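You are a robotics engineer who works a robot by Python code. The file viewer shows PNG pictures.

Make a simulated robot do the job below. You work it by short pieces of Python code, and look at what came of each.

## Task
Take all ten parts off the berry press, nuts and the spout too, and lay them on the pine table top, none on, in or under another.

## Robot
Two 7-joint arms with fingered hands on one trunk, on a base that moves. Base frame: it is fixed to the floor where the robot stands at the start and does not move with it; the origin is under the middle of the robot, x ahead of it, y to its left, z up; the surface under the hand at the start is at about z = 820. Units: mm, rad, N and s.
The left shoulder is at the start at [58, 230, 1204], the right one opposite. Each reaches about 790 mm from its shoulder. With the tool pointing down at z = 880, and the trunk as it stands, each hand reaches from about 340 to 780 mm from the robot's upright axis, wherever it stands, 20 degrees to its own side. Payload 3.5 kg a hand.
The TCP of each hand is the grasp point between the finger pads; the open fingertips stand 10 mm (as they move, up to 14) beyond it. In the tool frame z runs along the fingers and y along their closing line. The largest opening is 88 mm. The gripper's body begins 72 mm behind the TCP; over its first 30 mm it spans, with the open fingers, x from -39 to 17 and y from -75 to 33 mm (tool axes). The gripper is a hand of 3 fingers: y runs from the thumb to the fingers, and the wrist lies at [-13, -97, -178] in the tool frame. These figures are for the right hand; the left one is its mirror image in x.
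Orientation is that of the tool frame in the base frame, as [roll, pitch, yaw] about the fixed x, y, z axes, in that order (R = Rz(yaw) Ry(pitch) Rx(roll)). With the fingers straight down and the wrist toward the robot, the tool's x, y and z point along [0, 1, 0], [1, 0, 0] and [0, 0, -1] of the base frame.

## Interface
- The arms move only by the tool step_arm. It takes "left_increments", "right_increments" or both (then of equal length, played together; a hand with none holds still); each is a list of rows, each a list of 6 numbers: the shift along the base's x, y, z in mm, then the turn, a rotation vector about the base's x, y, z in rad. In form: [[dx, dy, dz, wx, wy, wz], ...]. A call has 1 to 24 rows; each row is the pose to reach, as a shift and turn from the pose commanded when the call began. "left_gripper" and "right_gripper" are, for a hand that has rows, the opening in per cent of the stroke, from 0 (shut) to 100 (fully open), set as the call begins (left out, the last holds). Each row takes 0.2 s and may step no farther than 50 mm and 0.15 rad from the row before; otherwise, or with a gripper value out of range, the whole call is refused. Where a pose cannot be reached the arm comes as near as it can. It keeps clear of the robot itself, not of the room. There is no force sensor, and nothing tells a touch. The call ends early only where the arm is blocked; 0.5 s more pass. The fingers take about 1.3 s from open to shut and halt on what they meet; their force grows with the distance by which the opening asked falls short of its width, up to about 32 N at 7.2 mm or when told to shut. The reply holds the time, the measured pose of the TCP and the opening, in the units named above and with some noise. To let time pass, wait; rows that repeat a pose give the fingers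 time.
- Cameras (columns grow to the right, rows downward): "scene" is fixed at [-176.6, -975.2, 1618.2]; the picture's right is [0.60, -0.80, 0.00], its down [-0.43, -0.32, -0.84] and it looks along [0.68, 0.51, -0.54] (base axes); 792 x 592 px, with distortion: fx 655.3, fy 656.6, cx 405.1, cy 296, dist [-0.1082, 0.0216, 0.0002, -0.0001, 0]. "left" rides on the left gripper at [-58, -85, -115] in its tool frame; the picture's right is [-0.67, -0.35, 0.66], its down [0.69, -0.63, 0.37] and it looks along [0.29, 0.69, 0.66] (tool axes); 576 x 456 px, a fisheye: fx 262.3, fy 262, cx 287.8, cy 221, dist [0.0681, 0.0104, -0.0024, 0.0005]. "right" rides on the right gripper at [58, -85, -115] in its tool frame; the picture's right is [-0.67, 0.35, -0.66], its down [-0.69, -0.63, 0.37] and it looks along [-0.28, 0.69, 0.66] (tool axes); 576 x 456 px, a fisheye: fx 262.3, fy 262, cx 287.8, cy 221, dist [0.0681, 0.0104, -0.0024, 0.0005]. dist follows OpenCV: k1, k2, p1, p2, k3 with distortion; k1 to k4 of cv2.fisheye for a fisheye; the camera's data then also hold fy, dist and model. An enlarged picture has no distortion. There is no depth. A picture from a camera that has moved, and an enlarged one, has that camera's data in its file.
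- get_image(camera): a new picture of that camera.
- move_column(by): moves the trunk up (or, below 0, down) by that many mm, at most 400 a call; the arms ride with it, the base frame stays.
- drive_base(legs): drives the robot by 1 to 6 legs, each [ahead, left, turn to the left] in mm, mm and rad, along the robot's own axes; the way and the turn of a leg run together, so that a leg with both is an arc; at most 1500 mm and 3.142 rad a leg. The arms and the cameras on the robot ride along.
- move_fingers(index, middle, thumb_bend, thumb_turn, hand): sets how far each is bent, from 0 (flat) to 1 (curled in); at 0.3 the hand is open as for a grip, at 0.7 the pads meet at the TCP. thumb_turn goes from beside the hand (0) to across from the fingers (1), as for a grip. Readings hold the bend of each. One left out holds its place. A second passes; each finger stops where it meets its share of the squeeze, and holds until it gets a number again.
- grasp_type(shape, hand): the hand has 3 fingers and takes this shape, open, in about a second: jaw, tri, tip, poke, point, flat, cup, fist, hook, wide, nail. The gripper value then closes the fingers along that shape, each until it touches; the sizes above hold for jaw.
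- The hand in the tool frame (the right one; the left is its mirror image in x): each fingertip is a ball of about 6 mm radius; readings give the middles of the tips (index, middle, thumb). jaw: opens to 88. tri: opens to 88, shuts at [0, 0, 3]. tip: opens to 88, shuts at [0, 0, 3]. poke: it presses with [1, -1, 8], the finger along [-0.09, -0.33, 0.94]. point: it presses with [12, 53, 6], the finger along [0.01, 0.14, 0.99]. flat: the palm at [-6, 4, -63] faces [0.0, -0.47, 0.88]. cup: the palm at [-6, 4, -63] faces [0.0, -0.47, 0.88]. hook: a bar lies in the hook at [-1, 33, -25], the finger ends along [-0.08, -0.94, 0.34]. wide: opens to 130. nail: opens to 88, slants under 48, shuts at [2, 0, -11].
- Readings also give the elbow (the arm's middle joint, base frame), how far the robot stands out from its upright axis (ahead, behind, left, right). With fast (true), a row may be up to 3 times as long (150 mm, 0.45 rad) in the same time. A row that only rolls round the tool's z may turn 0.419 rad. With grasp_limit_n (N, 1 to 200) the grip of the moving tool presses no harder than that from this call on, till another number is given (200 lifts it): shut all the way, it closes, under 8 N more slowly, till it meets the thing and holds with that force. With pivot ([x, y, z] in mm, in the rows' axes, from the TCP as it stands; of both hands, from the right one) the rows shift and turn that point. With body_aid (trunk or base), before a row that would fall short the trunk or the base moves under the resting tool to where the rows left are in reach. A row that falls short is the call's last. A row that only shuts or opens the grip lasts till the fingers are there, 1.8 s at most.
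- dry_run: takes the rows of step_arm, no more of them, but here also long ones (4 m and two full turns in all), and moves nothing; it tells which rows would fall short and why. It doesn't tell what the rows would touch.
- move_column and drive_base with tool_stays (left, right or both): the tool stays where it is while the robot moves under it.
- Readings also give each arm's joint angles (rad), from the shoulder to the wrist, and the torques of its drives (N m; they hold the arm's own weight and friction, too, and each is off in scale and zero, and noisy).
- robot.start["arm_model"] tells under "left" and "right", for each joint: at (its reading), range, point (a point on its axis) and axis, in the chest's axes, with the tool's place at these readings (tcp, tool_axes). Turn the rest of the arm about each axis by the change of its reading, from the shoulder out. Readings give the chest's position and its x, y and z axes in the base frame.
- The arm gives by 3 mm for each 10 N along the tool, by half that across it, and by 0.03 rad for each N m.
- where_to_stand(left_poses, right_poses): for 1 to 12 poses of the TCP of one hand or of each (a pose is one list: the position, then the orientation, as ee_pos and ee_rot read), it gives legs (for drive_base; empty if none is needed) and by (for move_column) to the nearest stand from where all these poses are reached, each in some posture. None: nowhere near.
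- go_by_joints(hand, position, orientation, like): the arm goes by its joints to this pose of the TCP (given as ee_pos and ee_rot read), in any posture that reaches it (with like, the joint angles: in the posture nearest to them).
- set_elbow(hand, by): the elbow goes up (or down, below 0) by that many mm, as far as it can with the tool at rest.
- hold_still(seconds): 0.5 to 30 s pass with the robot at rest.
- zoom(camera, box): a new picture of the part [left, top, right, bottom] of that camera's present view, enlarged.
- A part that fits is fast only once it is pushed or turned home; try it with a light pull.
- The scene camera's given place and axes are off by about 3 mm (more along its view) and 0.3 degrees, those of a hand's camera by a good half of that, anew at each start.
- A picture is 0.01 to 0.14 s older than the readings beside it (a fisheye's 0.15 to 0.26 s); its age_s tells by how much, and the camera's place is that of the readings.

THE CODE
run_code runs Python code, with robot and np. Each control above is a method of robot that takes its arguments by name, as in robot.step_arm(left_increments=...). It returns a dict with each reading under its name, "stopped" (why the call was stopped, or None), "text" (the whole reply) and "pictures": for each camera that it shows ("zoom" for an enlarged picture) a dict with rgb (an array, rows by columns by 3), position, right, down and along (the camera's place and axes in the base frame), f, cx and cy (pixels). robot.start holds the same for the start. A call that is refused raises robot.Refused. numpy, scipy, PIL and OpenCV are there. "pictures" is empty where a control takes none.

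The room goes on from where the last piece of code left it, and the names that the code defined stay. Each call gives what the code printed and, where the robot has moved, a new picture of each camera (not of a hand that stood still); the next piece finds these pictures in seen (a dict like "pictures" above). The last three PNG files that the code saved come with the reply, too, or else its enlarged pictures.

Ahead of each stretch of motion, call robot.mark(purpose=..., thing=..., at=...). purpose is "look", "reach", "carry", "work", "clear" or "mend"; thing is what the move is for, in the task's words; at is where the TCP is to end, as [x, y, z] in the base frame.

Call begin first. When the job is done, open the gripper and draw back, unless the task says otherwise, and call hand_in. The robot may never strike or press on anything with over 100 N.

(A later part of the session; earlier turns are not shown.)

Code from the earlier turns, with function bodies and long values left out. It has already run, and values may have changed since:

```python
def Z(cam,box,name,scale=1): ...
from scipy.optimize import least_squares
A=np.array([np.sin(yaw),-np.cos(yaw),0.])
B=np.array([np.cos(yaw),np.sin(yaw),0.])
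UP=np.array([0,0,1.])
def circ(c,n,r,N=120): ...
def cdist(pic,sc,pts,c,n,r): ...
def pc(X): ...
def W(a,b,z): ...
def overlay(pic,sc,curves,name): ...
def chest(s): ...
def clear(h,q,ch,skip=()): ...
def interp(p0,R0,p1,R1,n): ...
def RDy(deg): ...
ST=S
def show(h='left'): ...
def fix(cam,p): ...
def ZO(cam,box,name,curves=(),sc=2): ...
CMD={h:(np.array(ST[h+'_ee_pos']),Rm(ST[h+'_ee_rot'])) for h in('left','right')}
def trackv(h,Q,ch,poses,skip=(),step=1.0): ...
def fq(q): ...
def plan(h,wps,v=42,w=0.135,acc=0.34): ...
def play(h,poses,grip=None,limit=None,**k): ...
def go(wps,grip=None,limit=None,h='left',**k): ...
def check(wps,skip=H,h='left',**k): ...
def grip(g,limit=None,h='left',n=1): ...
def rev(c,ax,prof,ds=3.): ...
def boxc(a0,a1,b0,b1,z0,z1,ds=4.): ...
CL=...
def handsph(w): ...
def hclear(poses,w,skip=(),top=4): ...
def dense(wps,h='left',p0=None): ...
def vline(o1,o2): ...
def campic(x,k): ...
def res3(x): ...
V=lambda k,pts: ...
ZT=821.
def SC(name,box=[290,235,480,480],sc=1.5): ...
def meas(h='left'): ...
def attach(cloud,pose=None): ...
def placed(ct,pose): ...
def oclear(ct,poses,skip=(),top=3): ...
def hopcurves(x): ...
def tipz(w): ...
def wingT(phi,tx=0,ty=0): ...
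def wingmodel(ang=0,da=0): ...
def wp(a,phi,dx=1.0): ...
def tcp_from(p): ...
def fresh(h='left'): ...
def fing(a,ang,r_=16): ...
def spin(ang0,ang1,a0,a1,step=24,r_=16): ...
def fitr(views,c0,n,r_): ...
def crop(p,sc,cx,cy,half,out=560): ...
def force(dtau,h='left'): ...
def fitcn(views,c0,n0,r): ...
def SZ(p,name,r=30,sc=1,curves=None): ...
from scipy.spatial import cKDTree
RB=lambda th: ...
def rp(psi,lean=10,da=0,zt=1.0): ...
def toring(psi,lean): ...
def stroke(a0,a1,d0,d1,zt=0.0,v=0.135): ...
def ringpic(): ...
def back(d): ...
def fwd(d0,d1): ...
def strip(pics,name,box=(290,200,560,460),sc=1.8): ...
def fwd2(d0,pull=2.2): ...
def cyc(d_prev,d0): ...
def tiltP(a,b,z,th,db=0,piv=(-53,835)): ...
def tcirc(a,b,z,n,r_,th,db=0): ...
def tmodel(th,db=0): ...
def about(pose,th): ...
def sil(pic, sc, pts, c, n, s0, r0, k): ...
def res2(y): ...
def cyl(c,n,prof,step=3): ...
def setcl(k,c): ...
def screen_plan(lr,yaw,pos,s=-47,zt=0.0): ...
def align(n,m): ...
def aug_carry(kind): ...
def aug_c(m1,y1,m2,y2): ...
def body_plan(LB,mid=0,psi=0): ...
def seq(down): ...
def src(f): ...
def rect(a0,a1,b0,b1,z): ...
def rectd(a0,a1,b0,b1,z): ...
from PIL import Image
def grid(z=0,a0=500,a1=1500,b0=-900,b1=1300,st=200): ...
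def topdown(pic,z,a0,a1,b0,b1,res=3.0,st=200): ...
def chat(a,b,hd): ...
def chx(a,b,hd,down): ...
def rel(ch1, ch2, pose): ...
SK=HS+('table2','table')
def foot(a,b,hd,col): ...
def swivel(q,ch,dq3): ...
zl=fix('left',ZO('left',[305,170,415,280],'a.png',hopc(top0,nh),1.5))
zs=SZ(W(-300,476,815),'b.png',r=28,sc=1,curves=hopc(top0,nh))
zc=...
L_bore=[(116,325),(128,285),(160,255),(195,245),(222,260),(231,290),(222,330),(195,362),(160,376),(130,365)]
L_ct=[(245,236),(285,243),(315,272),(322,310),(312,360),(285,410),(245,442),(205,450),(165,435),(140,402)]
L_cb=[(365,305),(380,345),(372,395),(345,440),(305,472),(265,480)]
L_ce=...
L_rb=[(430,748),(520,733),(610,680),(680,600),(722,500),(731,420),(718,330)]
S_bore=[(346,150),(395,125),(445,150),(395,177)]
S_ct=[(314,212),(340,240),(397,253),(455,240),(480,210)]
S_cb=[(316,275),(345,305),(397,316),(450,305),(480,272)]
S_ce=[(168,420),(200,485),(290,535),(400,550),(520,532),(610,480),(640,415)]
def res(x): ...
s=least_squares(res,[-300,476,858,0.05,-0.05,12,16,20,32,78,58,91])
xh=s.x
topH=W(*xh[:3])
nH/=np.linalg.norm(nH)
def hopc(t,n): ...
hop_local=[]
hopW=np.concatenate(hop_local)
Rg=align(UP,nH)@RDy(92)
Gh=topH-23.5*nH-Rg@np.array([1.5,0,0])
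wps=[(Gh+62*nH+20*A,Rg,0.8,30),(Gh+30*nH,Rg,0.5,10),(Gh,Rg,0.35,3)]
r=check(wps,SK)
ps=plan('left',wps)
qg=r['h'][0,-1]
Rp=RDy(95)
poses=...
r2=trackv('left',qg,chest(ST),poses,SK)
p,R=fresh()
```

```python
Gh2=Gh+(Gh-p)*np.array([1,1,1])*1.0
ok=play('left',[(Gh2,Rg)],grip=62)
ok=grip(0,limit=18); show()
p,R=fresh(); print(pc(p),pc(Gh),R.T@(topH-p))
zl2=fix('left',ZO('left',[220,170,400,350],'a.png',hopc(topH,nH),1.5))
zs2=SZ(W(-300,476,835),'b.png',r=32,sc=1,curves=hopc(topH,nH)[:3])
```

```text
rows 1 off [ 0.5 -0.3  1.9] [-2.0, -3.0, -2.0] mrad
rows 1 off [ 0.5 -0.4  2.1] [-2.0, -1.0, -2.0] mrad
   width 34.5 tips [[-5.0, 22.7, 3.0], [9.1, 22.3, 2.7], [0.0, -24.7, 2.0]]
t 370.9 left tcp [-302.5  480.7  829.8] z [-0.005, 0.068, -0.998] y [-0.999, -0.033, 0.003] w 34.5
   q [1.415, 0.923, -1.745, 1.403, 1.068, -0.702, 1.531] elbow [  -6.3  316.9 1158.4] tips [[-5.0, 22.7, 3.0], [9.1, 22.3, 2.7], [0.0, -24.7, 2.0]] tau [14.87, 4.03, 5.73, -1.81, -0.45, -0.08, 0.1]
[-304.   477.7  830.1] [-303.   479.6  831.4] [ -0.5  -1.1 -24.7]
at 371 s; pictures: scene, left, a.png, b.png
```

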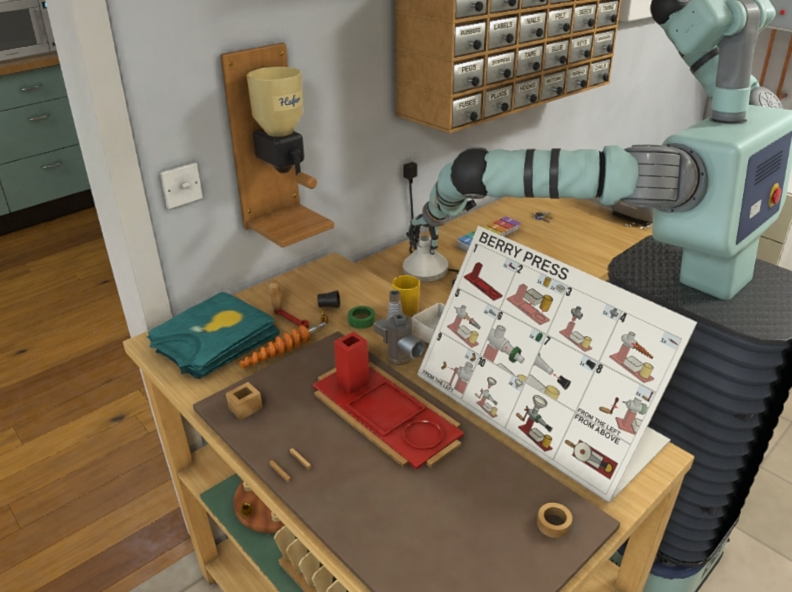

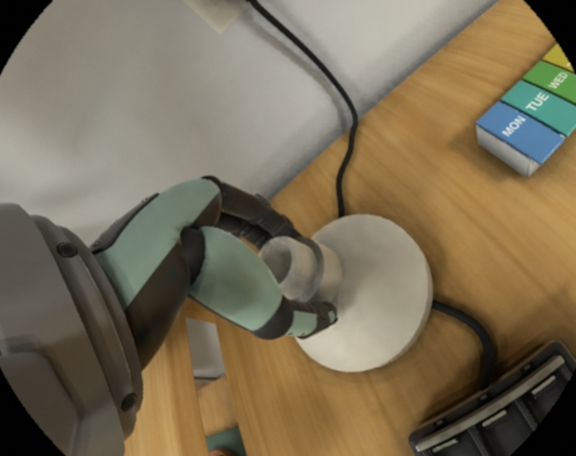

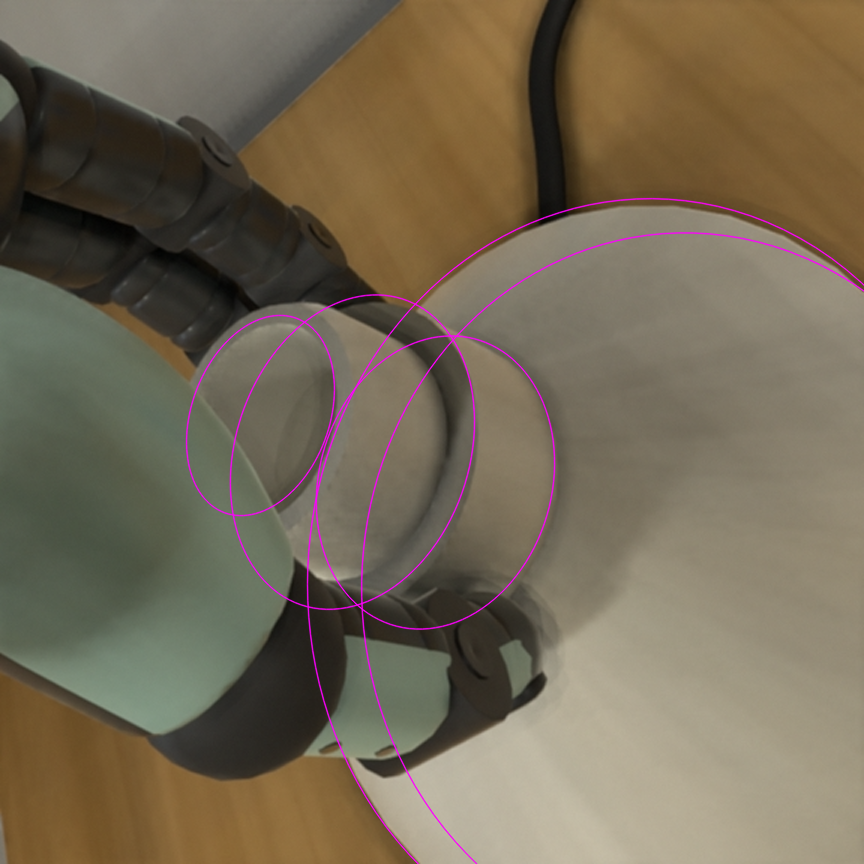

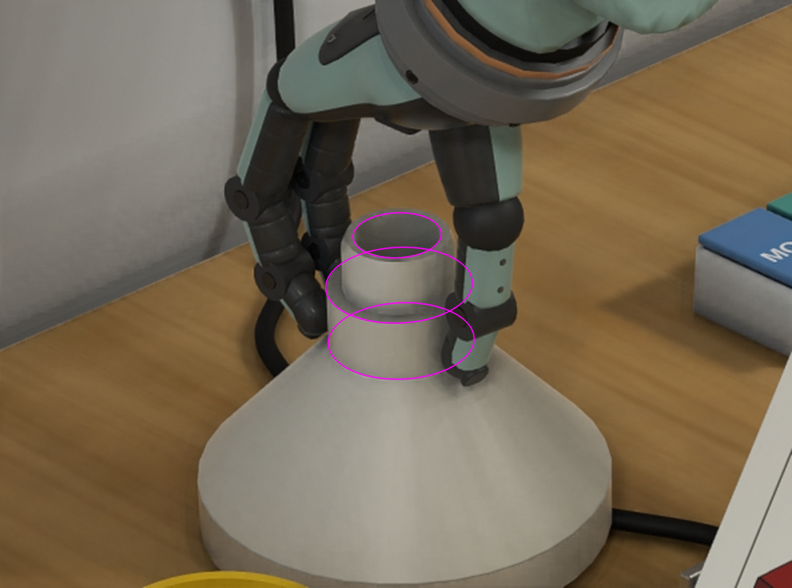

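```python
zsp=SZ(W(-265,160,835),'a.png',r=16,sc=1,curves=[circ(W(-250,241,ZT),UP,58)])
c=CL['spout']; print(c.min(0),c.max(0), np.hypot(c[:,0]+250,c[:,1]-241).min()-58.3)
cth=attach(CL['hopper'],(p,R))
```

```text
[-293.9  120.5  818.9] [-237.7  177.1  860.7] 8.184077194261477
at 371 s; pictures: a.png
```

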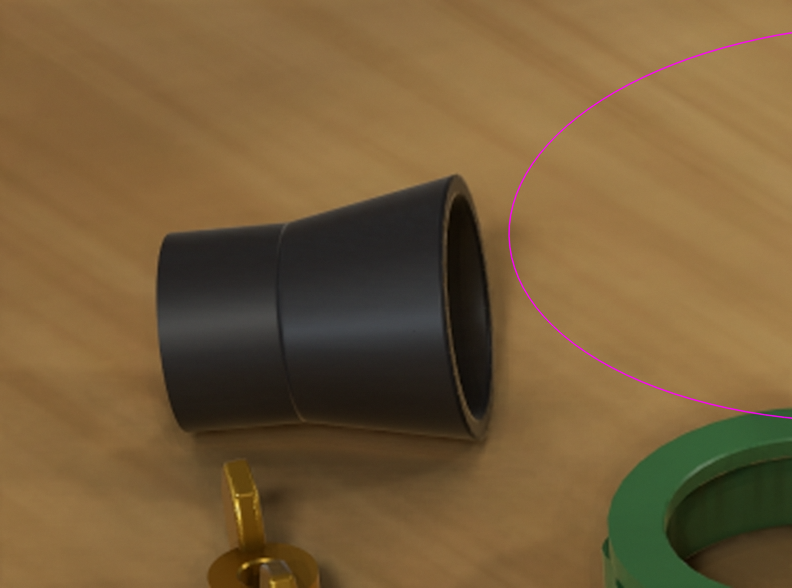

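```python
S_m=[(455,176),(444,200),(440,260),(446,340),(460,410),(478,440),(490,410),(493,340),(487,260),(472,195)]
L_m=[(300,235),(310,190),(340,162),(370,158),(398,172),(410,205),(398,245),(370,273),(338,283),(310,268)]
def res(x):
    n=np.cos(x[3])*np.cos(x[4])*A+np.sin(x[3])*np.cos(x[4])*B+np.sin(x[4])*UP
    return np.r_[cdist(zsp,1,S_m,W(*x[:3]),n,x[5]),cdist(zc,1.5,L_m,W(*x[:3]),n,x[5])]
s=least_squares(res,[-255,162,841,0.8,0.15,20]); x=s.x; print([round(float(v),2) for v in x],np.abs(s.fun).max())
n=np.cos(x[3])*np.cos(x[4])*A+np.sin(x[3])*np.cos(x[4])*B+np.sin(x[4])*UP
m=np.array([pc(v) for v in circ(W(*x[:3]),n,x[5])]); print(m.min(0),m.max(0))
for a_,b_ in((-250,241),(-245,242),(-240,242),(-235,242),(-240,244)):
    print(a_,b_,'spout %.0f'%(np.hypot(m[:,0]-a_,m[:,1]-b_).min()-58.3),[(k,round(np.hypot(CL[k][:,0]-a_,CL[k][:,1]-b_).min()-58.3)) for k in('cup','ring')],'edge',306-b_-58.3)
```

```text
[-248.49, 159.28, 841.84, 0.82, 0.13, 20.31] 1.5923210411600488
[-263.5  145.3  821.7] [-233.5  173.2  862. ]
-250 241 spout 11 [('cup', 26), ('ring', 20)] edge 6.700000000000003
-245 242 spout 13 [('cup', 21), ('ring', 17)] edge 5.700000000000003
-240 242 spout 14 [('cup', 16), ('ring', 14)] edge 5.700000000000003
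-235 242 spout 16 [('cup', 11), ('ring', 11)] edge 5.700000000000003
-240 244 spout 16 [('cup', 16), ('ring', 15)] edge 3.700000000000003
at 371 s; pictures: none, as the robot has not moved
```

```python
Ph=W(-244,242.5,ZT+66.5)
robot.mark(purpose='carry',thing='hopper',at=[float(x) for x in Ph])
z0=robot.zoom(camera='left',box=[230,190,450,410])['pictures']['zoom']['rgb'].copy()
ok=go([(CMD['left'][0]+34*UP-5*B+2*A,RDy(92),0.35,3)]); show()
z1=robot.zoom(camera='left',box=[230,190,450,410])['pictures']['zoom']['rgb'].copy()
Image.fromarray(np.hstack([z0,z1])).save('a.png')
p,R=fresh(); c=placed(cth,(p,R)); print(c.min(0),c.max(0))
zs2=SZ(W(-300,476,835),'b.png',r=40,sc=1)
```

```text
rows 4 off [ 2.2 -0.   1. ] [2.0, 5.0, -3.0] mrad
t 372.1 left tcp [-298.9  476.1  862.7] z [-0.005, 0.002, -1.0] y [-0.999, -0.032, 0.005] w 32.7
   q [1.513, 0.967, -1.785, 1.494, 1.127, -0.812, 1.555] elbow [  -5.1  309.7 1187.9] tips [[-5.2, 22.0, 3.4], [9.1, 22.3, 2.7], [-0.6, -23.8, 1.8]] tau [15.67, 3.04, 6.05, -2.2, -0.37, -0.08, 0.01]
[-358.4  417.1  798. ] [-241.7  533.7  889.5]
at 372 s; pictures: scene, left, a.png, b.png
```

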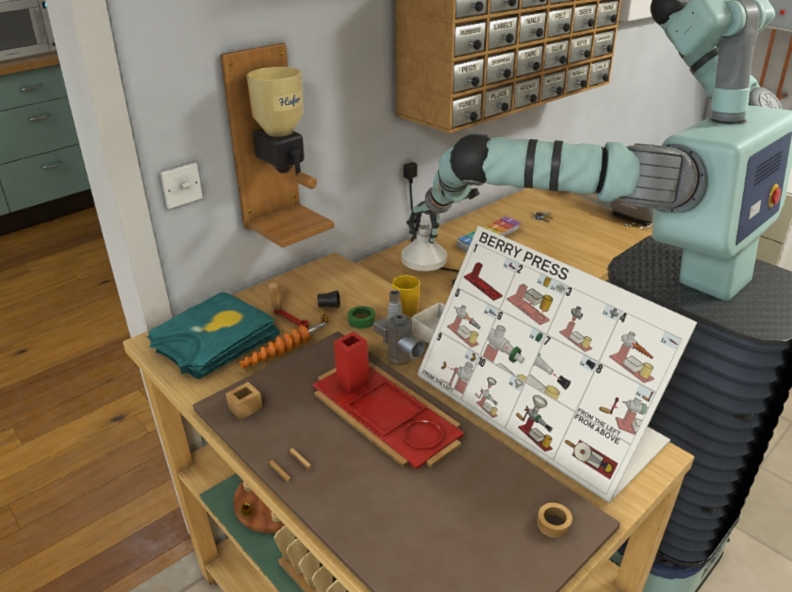

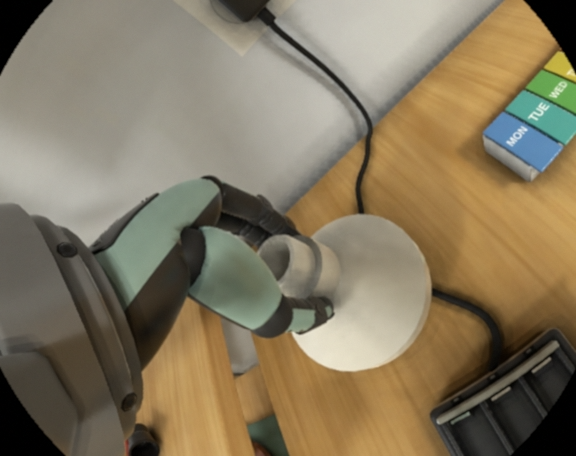

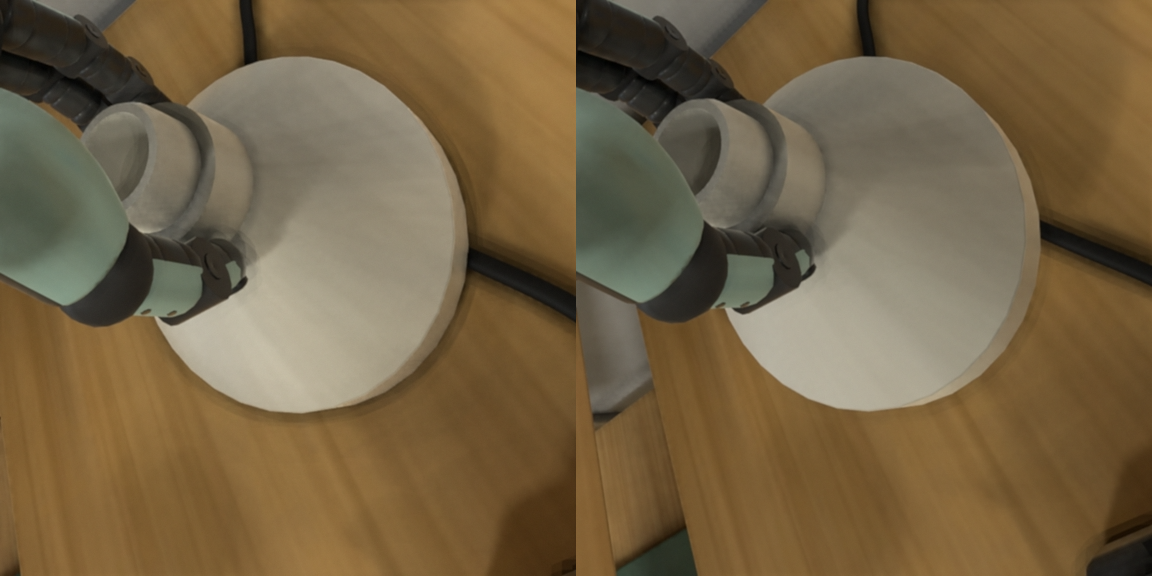

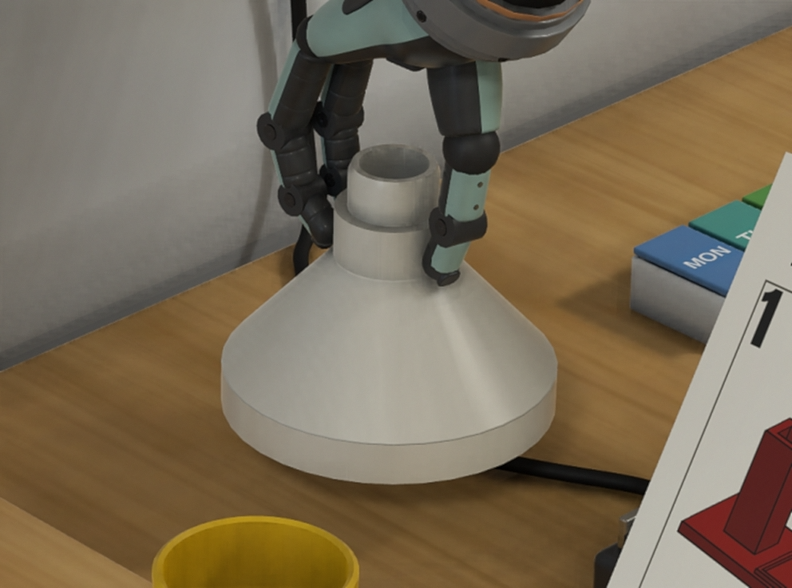

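```python
Rp=RDy(97)
wps=[(W(-292,432,915),RDy(92),0.5,25),(W(-250,275,915),Rp,0.6,25),(Ph+17*UP,Rp,0.4,3)]
r=check(wps,SK); ps=plan('left',wps); print([clear('left',q,chest(ST),SK) for q in r['h'][0][::2]])
dd=[]; a_=CMD['left']
for x in ps: dd+=interp(a_[0],a_[1],x[0],x[1],4); a_=x
oc=oclear(cth,dd,skip=('hopper',),top=5); hc=hclear(dd,34,skip=('hopper',),top=4); print(oc); print(hc)
if oc[0][0][0]>=10 and hc[0][0][0]>=15 and r['c'][0]>20:
    ok=play('left',ps); show(); p,R=fresh(); c=placed(cth,(p,R)); print(c.min(0),c.max(0))
    tp=p+R@np.array([-0.5,-1.1,-24.7]); nn=-R[:,2]
    zl3=fix('left',ZO('left',[220,170,470,420],'a.png',hopc(tp,nn),1.5))
    zs3=SZ(W(-244,242,860),'b.png',r=40,sc=1,curves=hopc(tp,nn))
```

```text
rows 13 e 0 lim 0.70 vmax 0.08 (36, 'wrist', 'cabinet') [1.5 1.5 -1.9 1.5 1.5 -0.5 0.9] | every row is in reach
[(37, 'wrist', 'cabinet'), (37, 'wrist', 'cabinet'), (56, 'wrist', 'cabinet'), (68, 'fore', 'sheet7'), (57, 'fore', 'sheet7'), (52, 'fore', 'sheet7'), (44, 'fore', 'sheet7')]
[((15, 51), 'spout'), ((17, 51), 'ring'), ((17, 51), 'table'), ((21, 44), 'cup'), ((74, 51), 'screen')]
[((45, 'middle', 45), 'shelf'), ((48, 'thumb', 49), 'cup'), ((69, 'middle', 51), 'spout'), ((74, 'thumb', 50), 'table')]
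rows 13 off [ 0.7 -0.8 -1.5] [-4.0, 1.0, -1.0] mrad
t 375.4 left tcp [-243.3  241.7  903. ] z [-0.001, -0.004, -1.0] y [-0.993, -0.121, 0.002] w 31.6
   q [1.457, 1.466, -1.827, 1.503, 1.456, -0.517, 0.876] elbow [ 102.9  215.9 1228.2] tips [[-5.2, 22.0, 3.4], [9.1, 22.3, 2.7], [0.6, -22.8, 2.1]] tau [12.17, 3.87, 6.12, -2.55, -0.34, 0.04, 0.09]
[-302.1  182.3  838.2] [-185.5  299.   929.6]
at 375 s; pictures: scene, left, a.png, b.png
```

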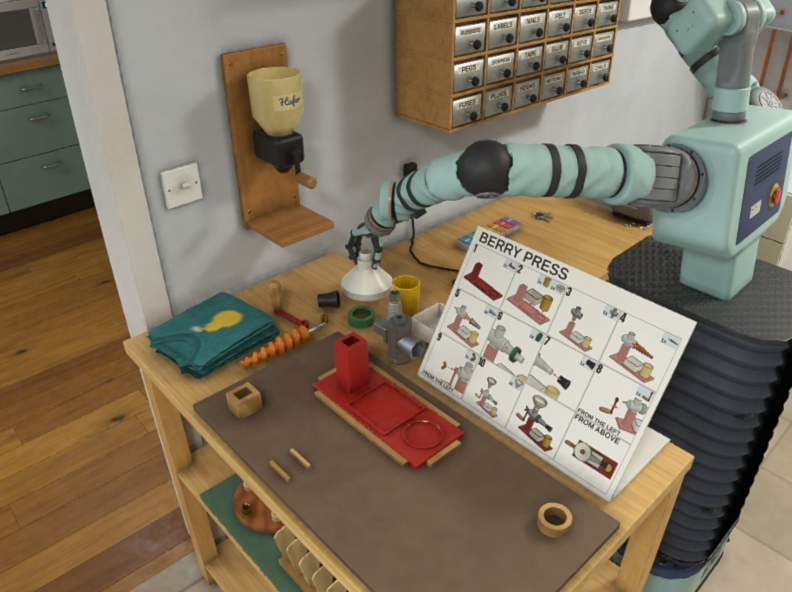

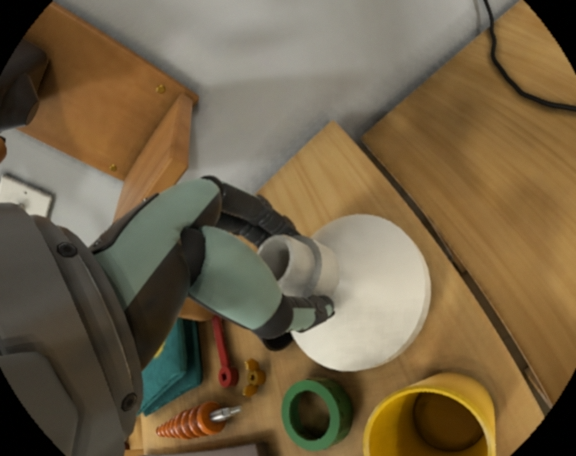

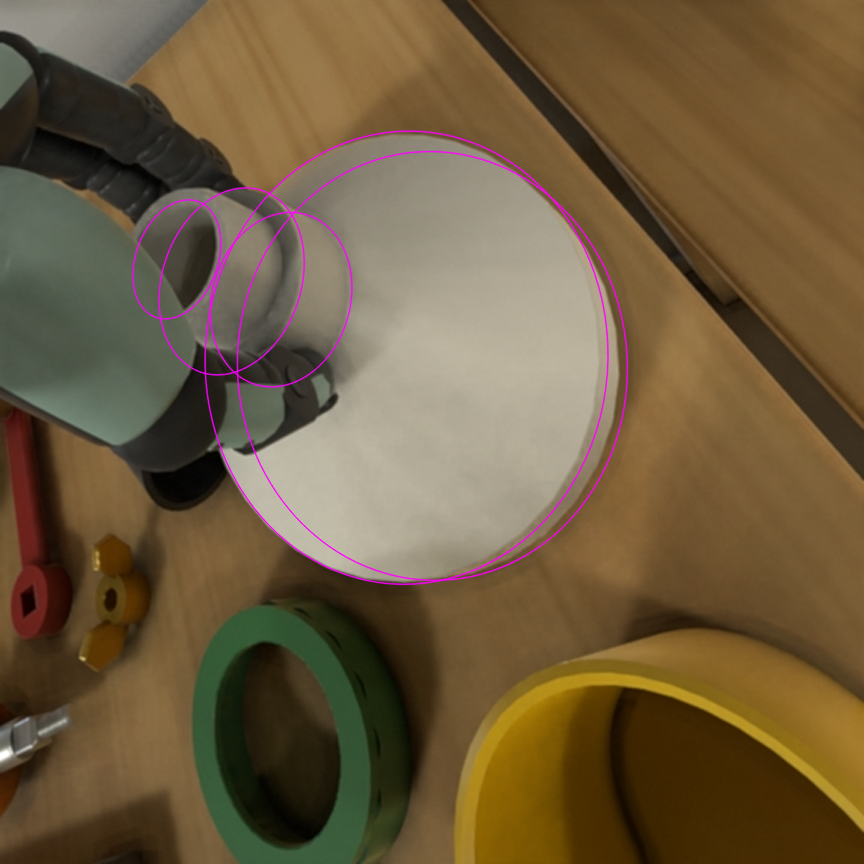

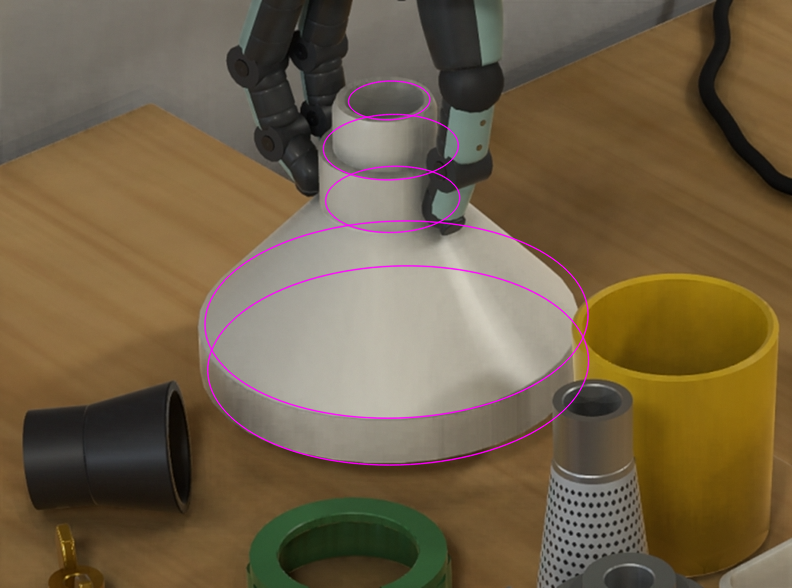

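```python
Ph2=W(-243,245.5,885.5)
ok=go([(Ph2,Rp,0.22,3)]); show()
p,R=fresh(); c=placed(cth,(p,R)); print(pc(p),c.min(0),c.max(0))
tp=W(-244,242,ZT+91)
zl3=fix('left',ZO('left',[220,170,470,420],'a.png',hopc(tp,UP),1.5))
zs3=SZ(W(-244,242,850),'b.png',r=40,sc=1)
```

```text
rows 3 off [ 1.6 -0.7  0.2] [-2.0, 1.0, -1.0] mrad
t 376.4 left tcp [-241.4  244.8  885.7] z [-0.001, -0.002, -1.0] y [-0.993, -0.121, 0.002] w 31.6
   q [1.419, 1.442, -1.824, 1.497, 1.379, -0.489, 0.939] elbow [  98.   215.3 1222. ] tips [[-5.2, 22.0, 3.4], [9.1, 22.3, 2.7], [0.6, -22.8, 2.1]] tau [11.6, 4.38, 5.81, -2.84, -0.2, 0.1, 0.02]
[-242.6  244.5  887. ] [-300.3  186.6  820.3] [-183.7  303.2  911.8]
at 376 s; pictures: scene, left, a.png, b.png
```

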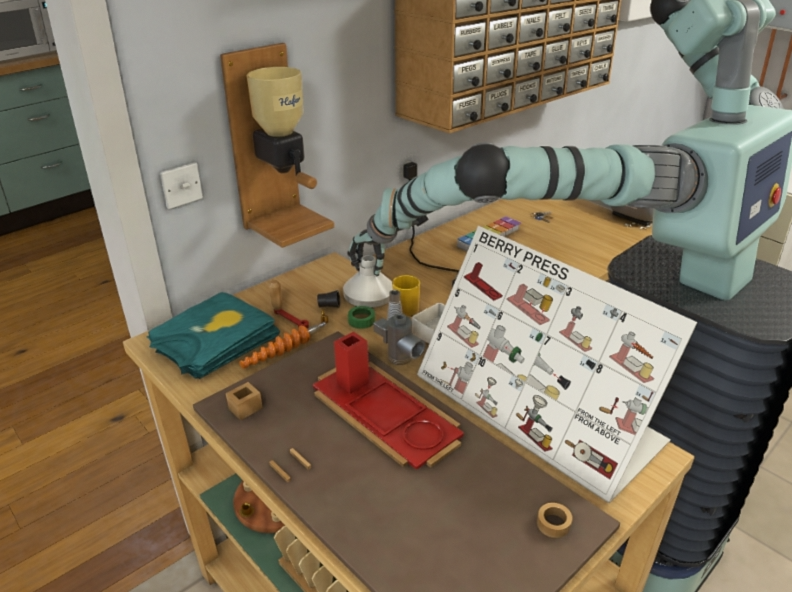

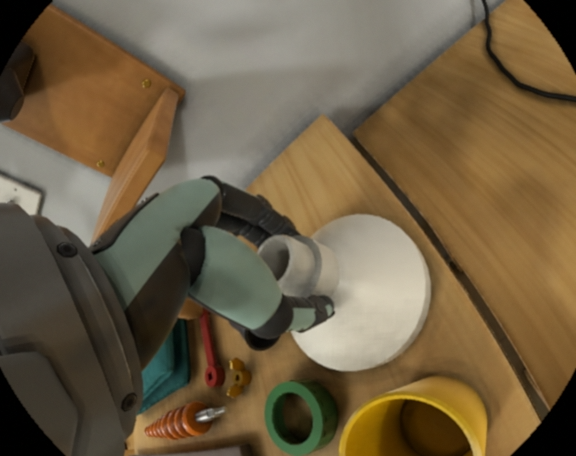

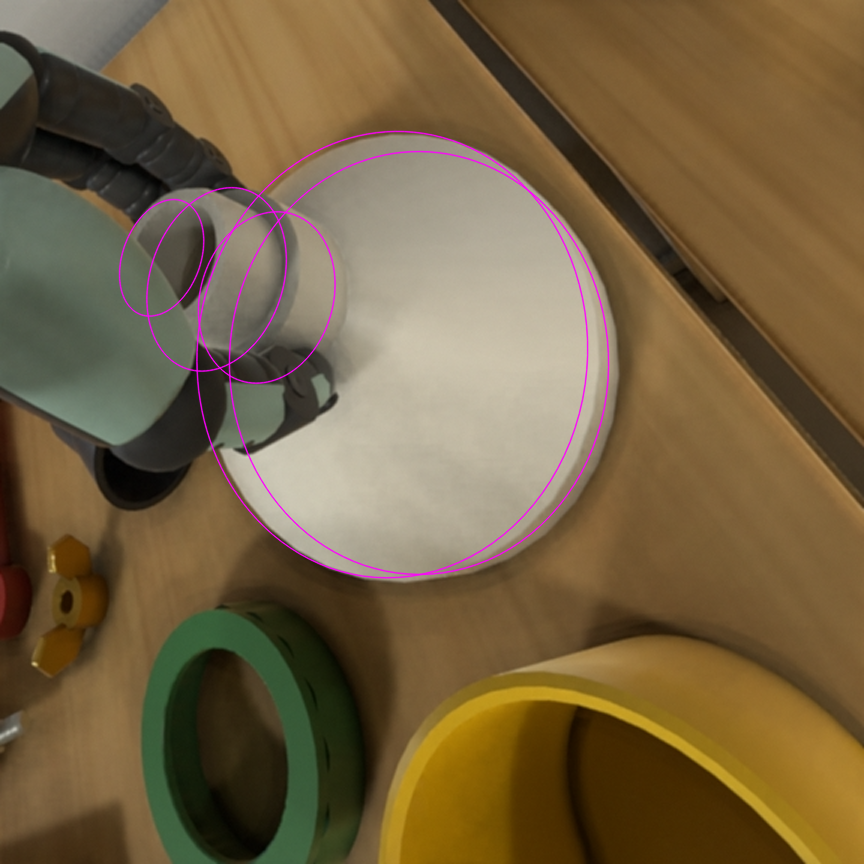

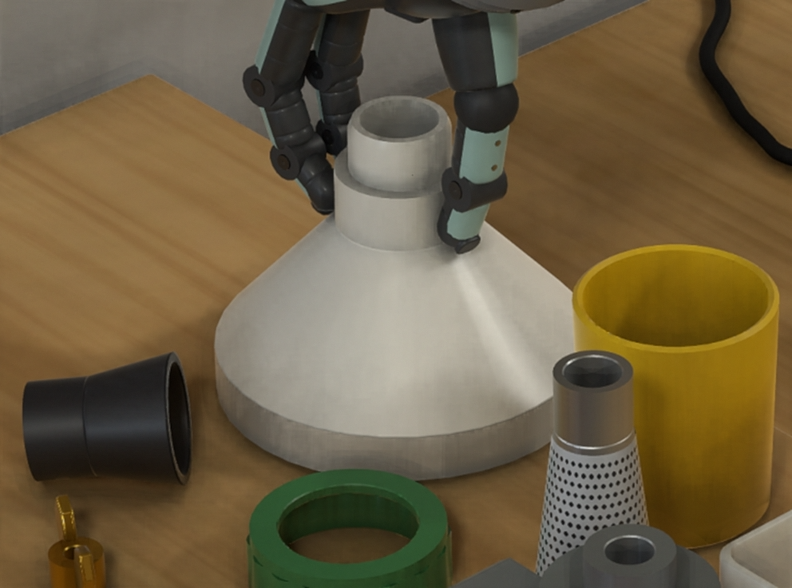

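```python
END=W(-150,450,1010)
robot.mark(purpose='clear',thing='hopper',at=[float(x) for x in END])
ok=play('left',[CMD['left']]*3,grip=72); show()
setcl('hopper',c-[0,0,c[:,2].min()-ZT])
wps=[(W(-240,247,945),Rp,0.6,20),(END,RDy(90),0.9,5)]
r=check(wps,SK); ps=plan('left',wps); print([clear('left',q,chest(ST),SK) for q in r['h'][0][::2]]); print(hclear(dense(wps),64,top=5))
zs3=SZ(W(-244,242,850),'b.png',r=40,sc=1)
```

```text
rows 3 off [ 1.8 -0.6  0.5] [-4.0, 1.0, -1.0] mrad
t 378.1 left tcp [-241.2  244.9  886. ] z [-0.001, -0.004, -1.0] y [-0.993, -0.121, 0.002] w 62.0
   q [1.419, 1.442, -1.824, 1.497, 1.379, -0.489, 0.937] elbow [  98.   215.3 1222. ] tips [[-6.0, 37.0, 1.9], [9.0, 36.8, 2.1], [-0.6, -38.0, 1.9]] tau [11.49, 4.18, 5.68, -2.58, -0.26, 0.06, 0.04]
rows 11 e 0 lim 0.26 vmax 0.07 (32, 'fore', 'sheet7') [1.8 1.5 -1.7 2.3 1.3 -1.1 1.7] | every row is in reach
[(32, 'fore', 'sheet7'), (43, 'fore', 'sheet7'), (60, 'fore', 'sheet7'), (68, 'fore', 'sheet7'), (84, 'fore', 'sheet7'), (101, 'fore', 'sheet7')]
[((11, 'thumb', 0), 'hopper'), ((30, 'thumb', 0), 'cup'), ((36, 'middle', 5), 'shelf'), ((61, 'thumb', 0), 'table'), ((64, 'middle', 0), 'spout')]
at 378 s; pictures: scene, left, b.png
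```

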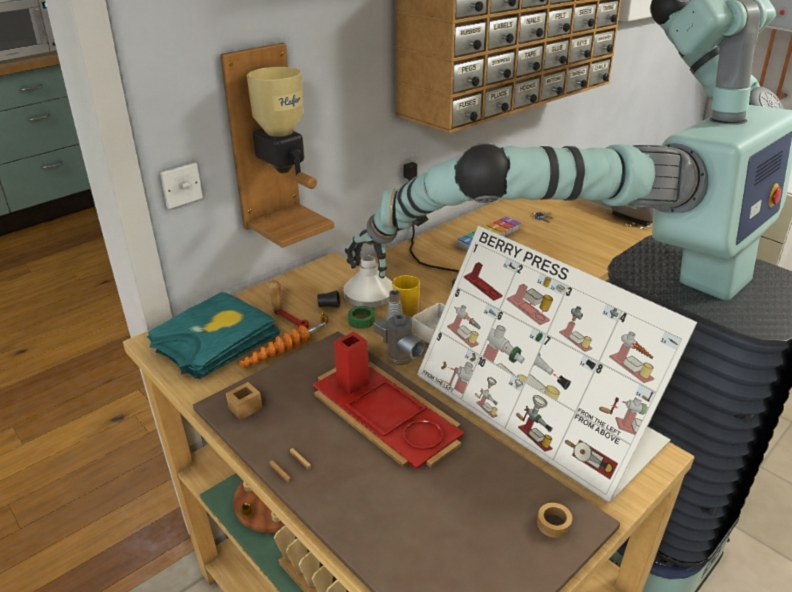

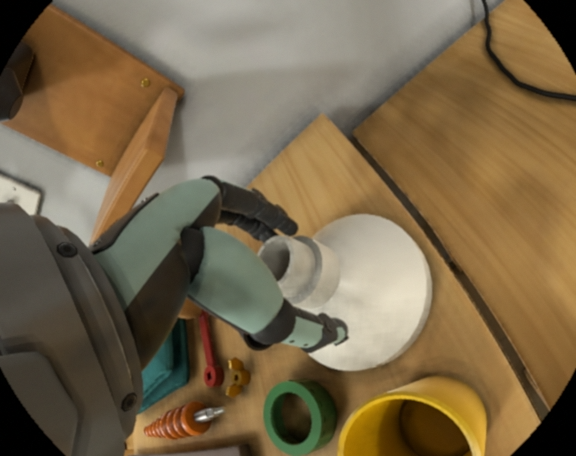

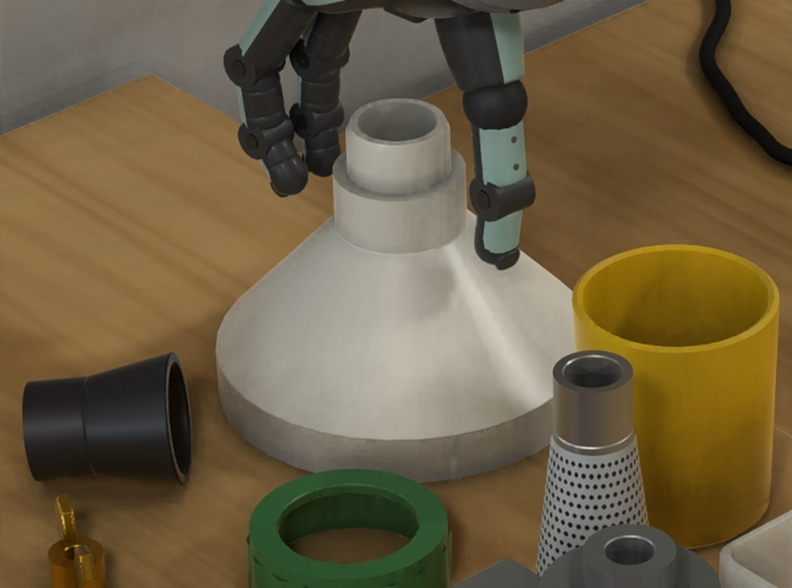

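```python
Z('left',[130,290,300,456],'a.png',1.5)
ok=play('left',ps,grip=100); show()
Z('scene',[215,235,465,385],'b.png',1.8)
Z('left',[110,280,330,456],'c.png',1.6)
```

```text
rows 11 off [0.3 0.4 0.9] [4.0, 3.0, 1.0] mrad
t 381.3 left tcp [-149.7  450.4 1010.9] z [-0.003, 0.004, -1.0] y [-1.0, -0.001, 0.003] w 87.8
   q [1.81, 1.536, -1.765, 2.269, 1.347, -1.14, 1.653] elbow [ 116.7  221.1 1278.7] tips [[-4.5, 49.4, 2.0], [8.5, 49.5, 2.8], [0.1, -49.4, 1.4]] tau [9.68, 0.8, 5.84, -1.87, -0.48, -0.14, 0.01]
at 381 s; pictures: scene, left, a.png, b.png, c.png
```

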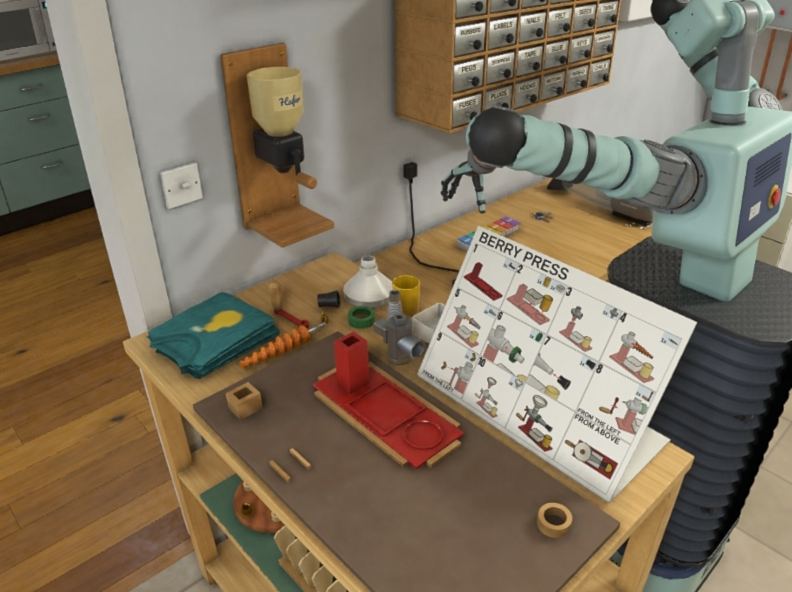

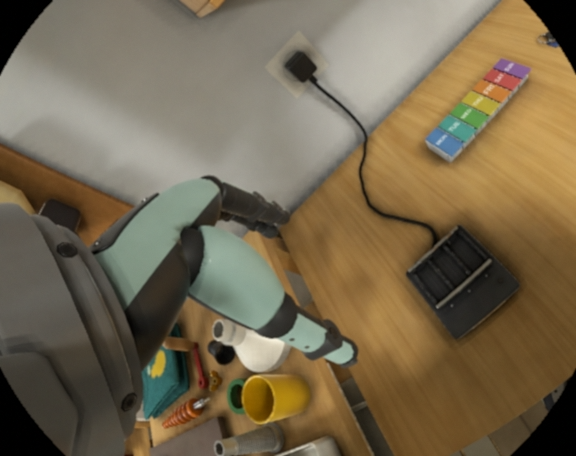

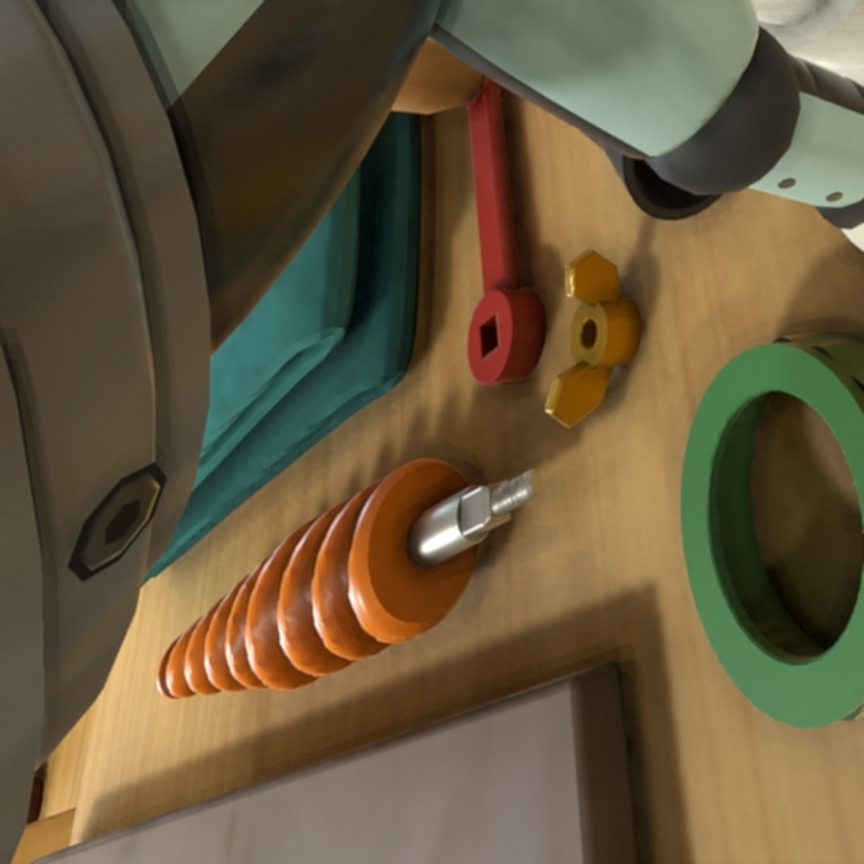

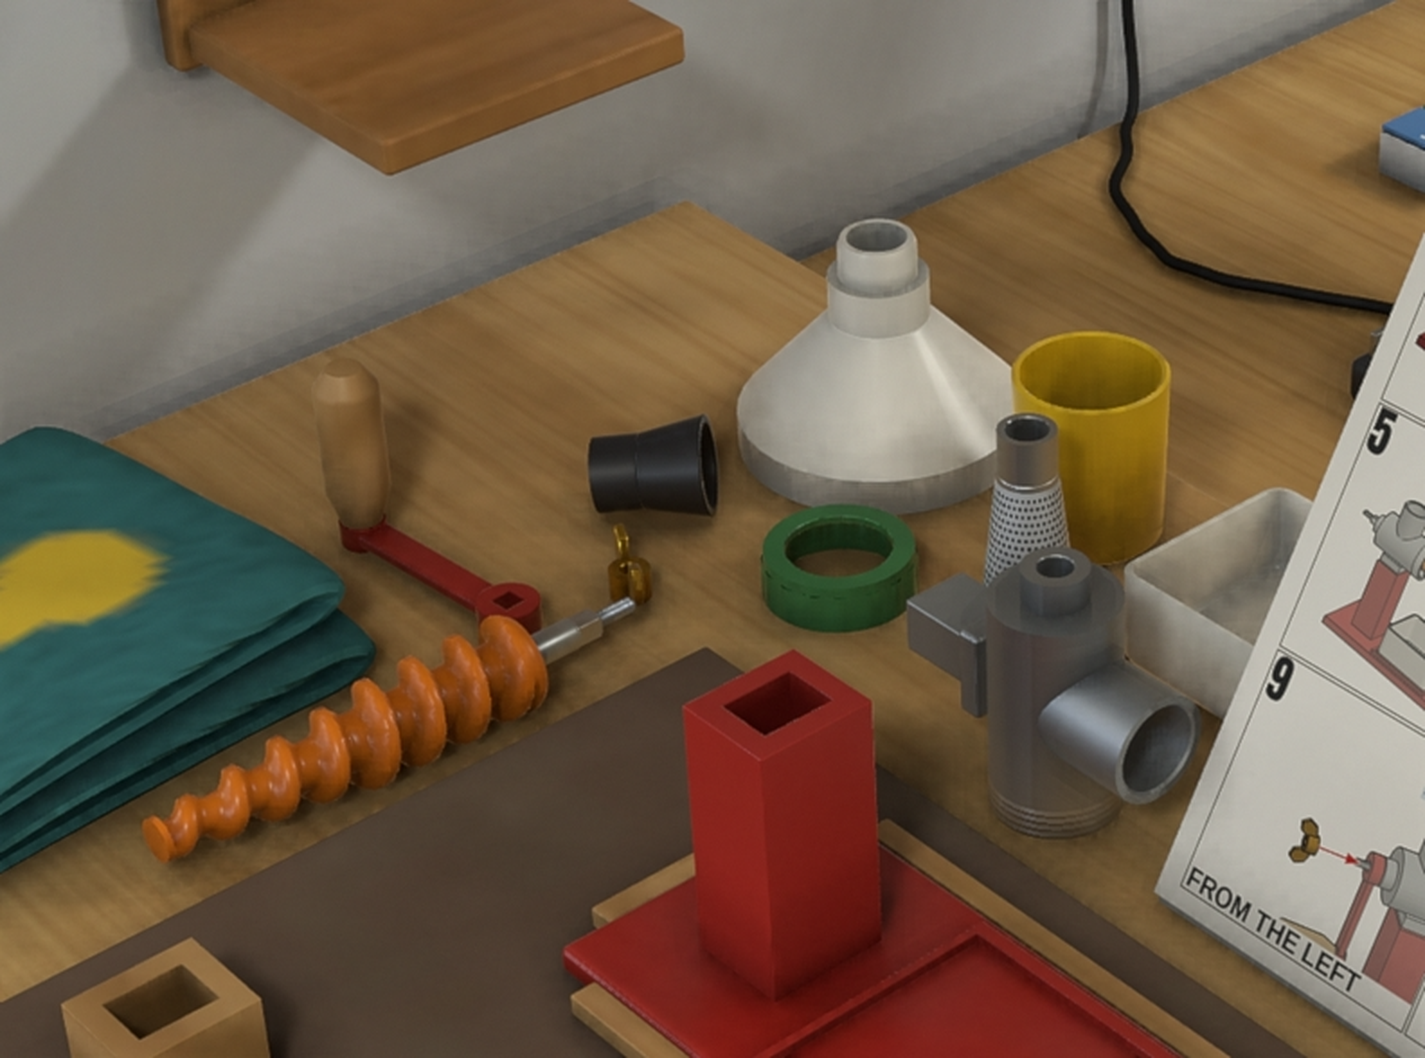

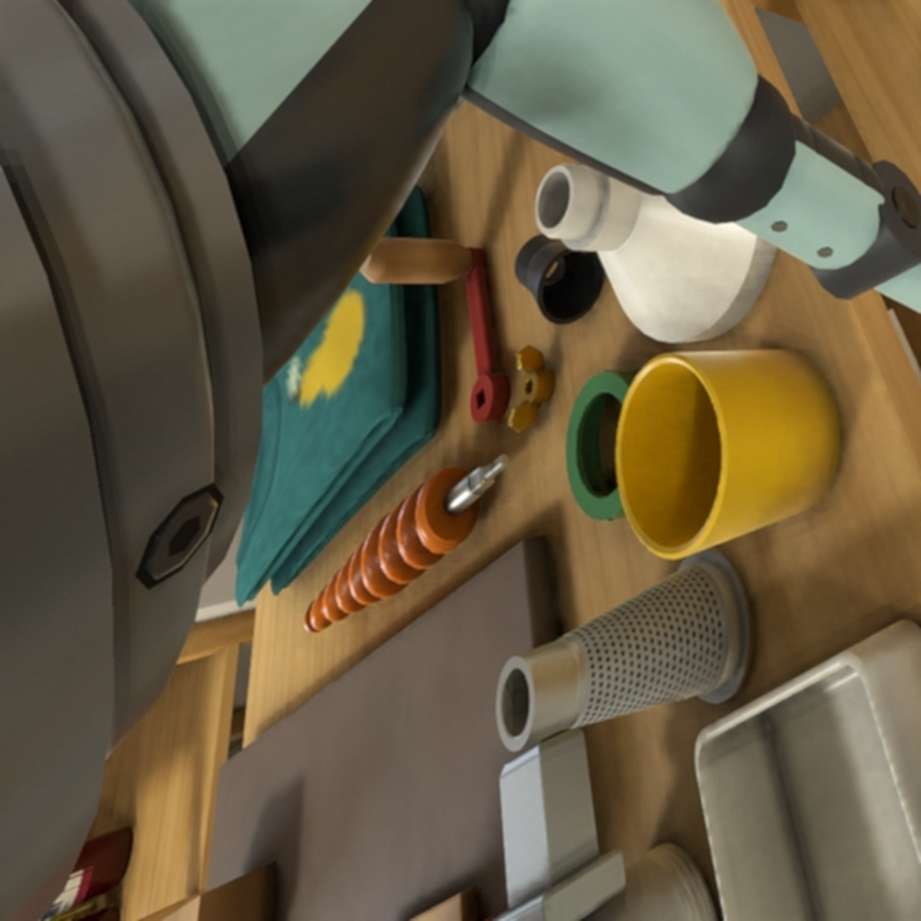

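```python
ks=[k for k in CL if k!='base']
T2={k:cKDTree(CL[k][:,:2]) for k in ks}
for k in ks:
    g=min((round(float(T2[j].query(CL[k][:,:2])[0].min()),1),j) for j in ks if j!=k)
    print(k,g,np.round(CL[k].min(0)).tolist(),np.round(CL[k].max(0)).tolist())
s0=robot.start['pictures']['scene']['rgb']; s1=robot.get_image(camera='scene')['pictures']['scene']['rgb']
Image.fromarray(np.vstack([s0[150:],s1[150:]]).astype(np.uint8)).resize((1386,1547),Image.LANCZOS).save('a.png')
print(ST['left_grip_width'],ST['right_grip_width'])
```

```text
hopper (14.4, 'spout') [-300.0, 187.0, 821.0] [-184.0, 303.0, 913.0]
body (20.6, 'screen') [-86.0, 111.0, 823.0] [25.0, 158.0, 919.0]
ring (17.3, 'hopper') [-204.0, 133.0, 821.0] [-144.0, 194.0, 839.0]
screen (12.0, 'tray') [-122.0, 166.0, 821.0] [-73.0, 215.0, 914.0]
spout (14.4, 'hopper') [-294.0, 120.0, 819.0] [-238.0, 177.0, 861.0]
wing (19.0, 'auger') [-239.0, 97.0, 821.0] [-201.0, 113.0, 843.0]
crank (19.5, 'auger') [-333.0, 46.0, 822.0] [-224.0, 70.0, 899.0]
tray (12.0, 'screen') [-68.0, 211.0, 821.0] [23.0, 291.0, 861.0]
cup (17.4, 'hopper') [-167.0, 231.0, 821.0] [-108.0, 289.0, 891.0]
auger (19.0, 'wing') [-214.0, -115.0, 821.0] [-177.0, 84.0, 857.0]
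87.8 87.6
at 381 s; pictures: a.png
```

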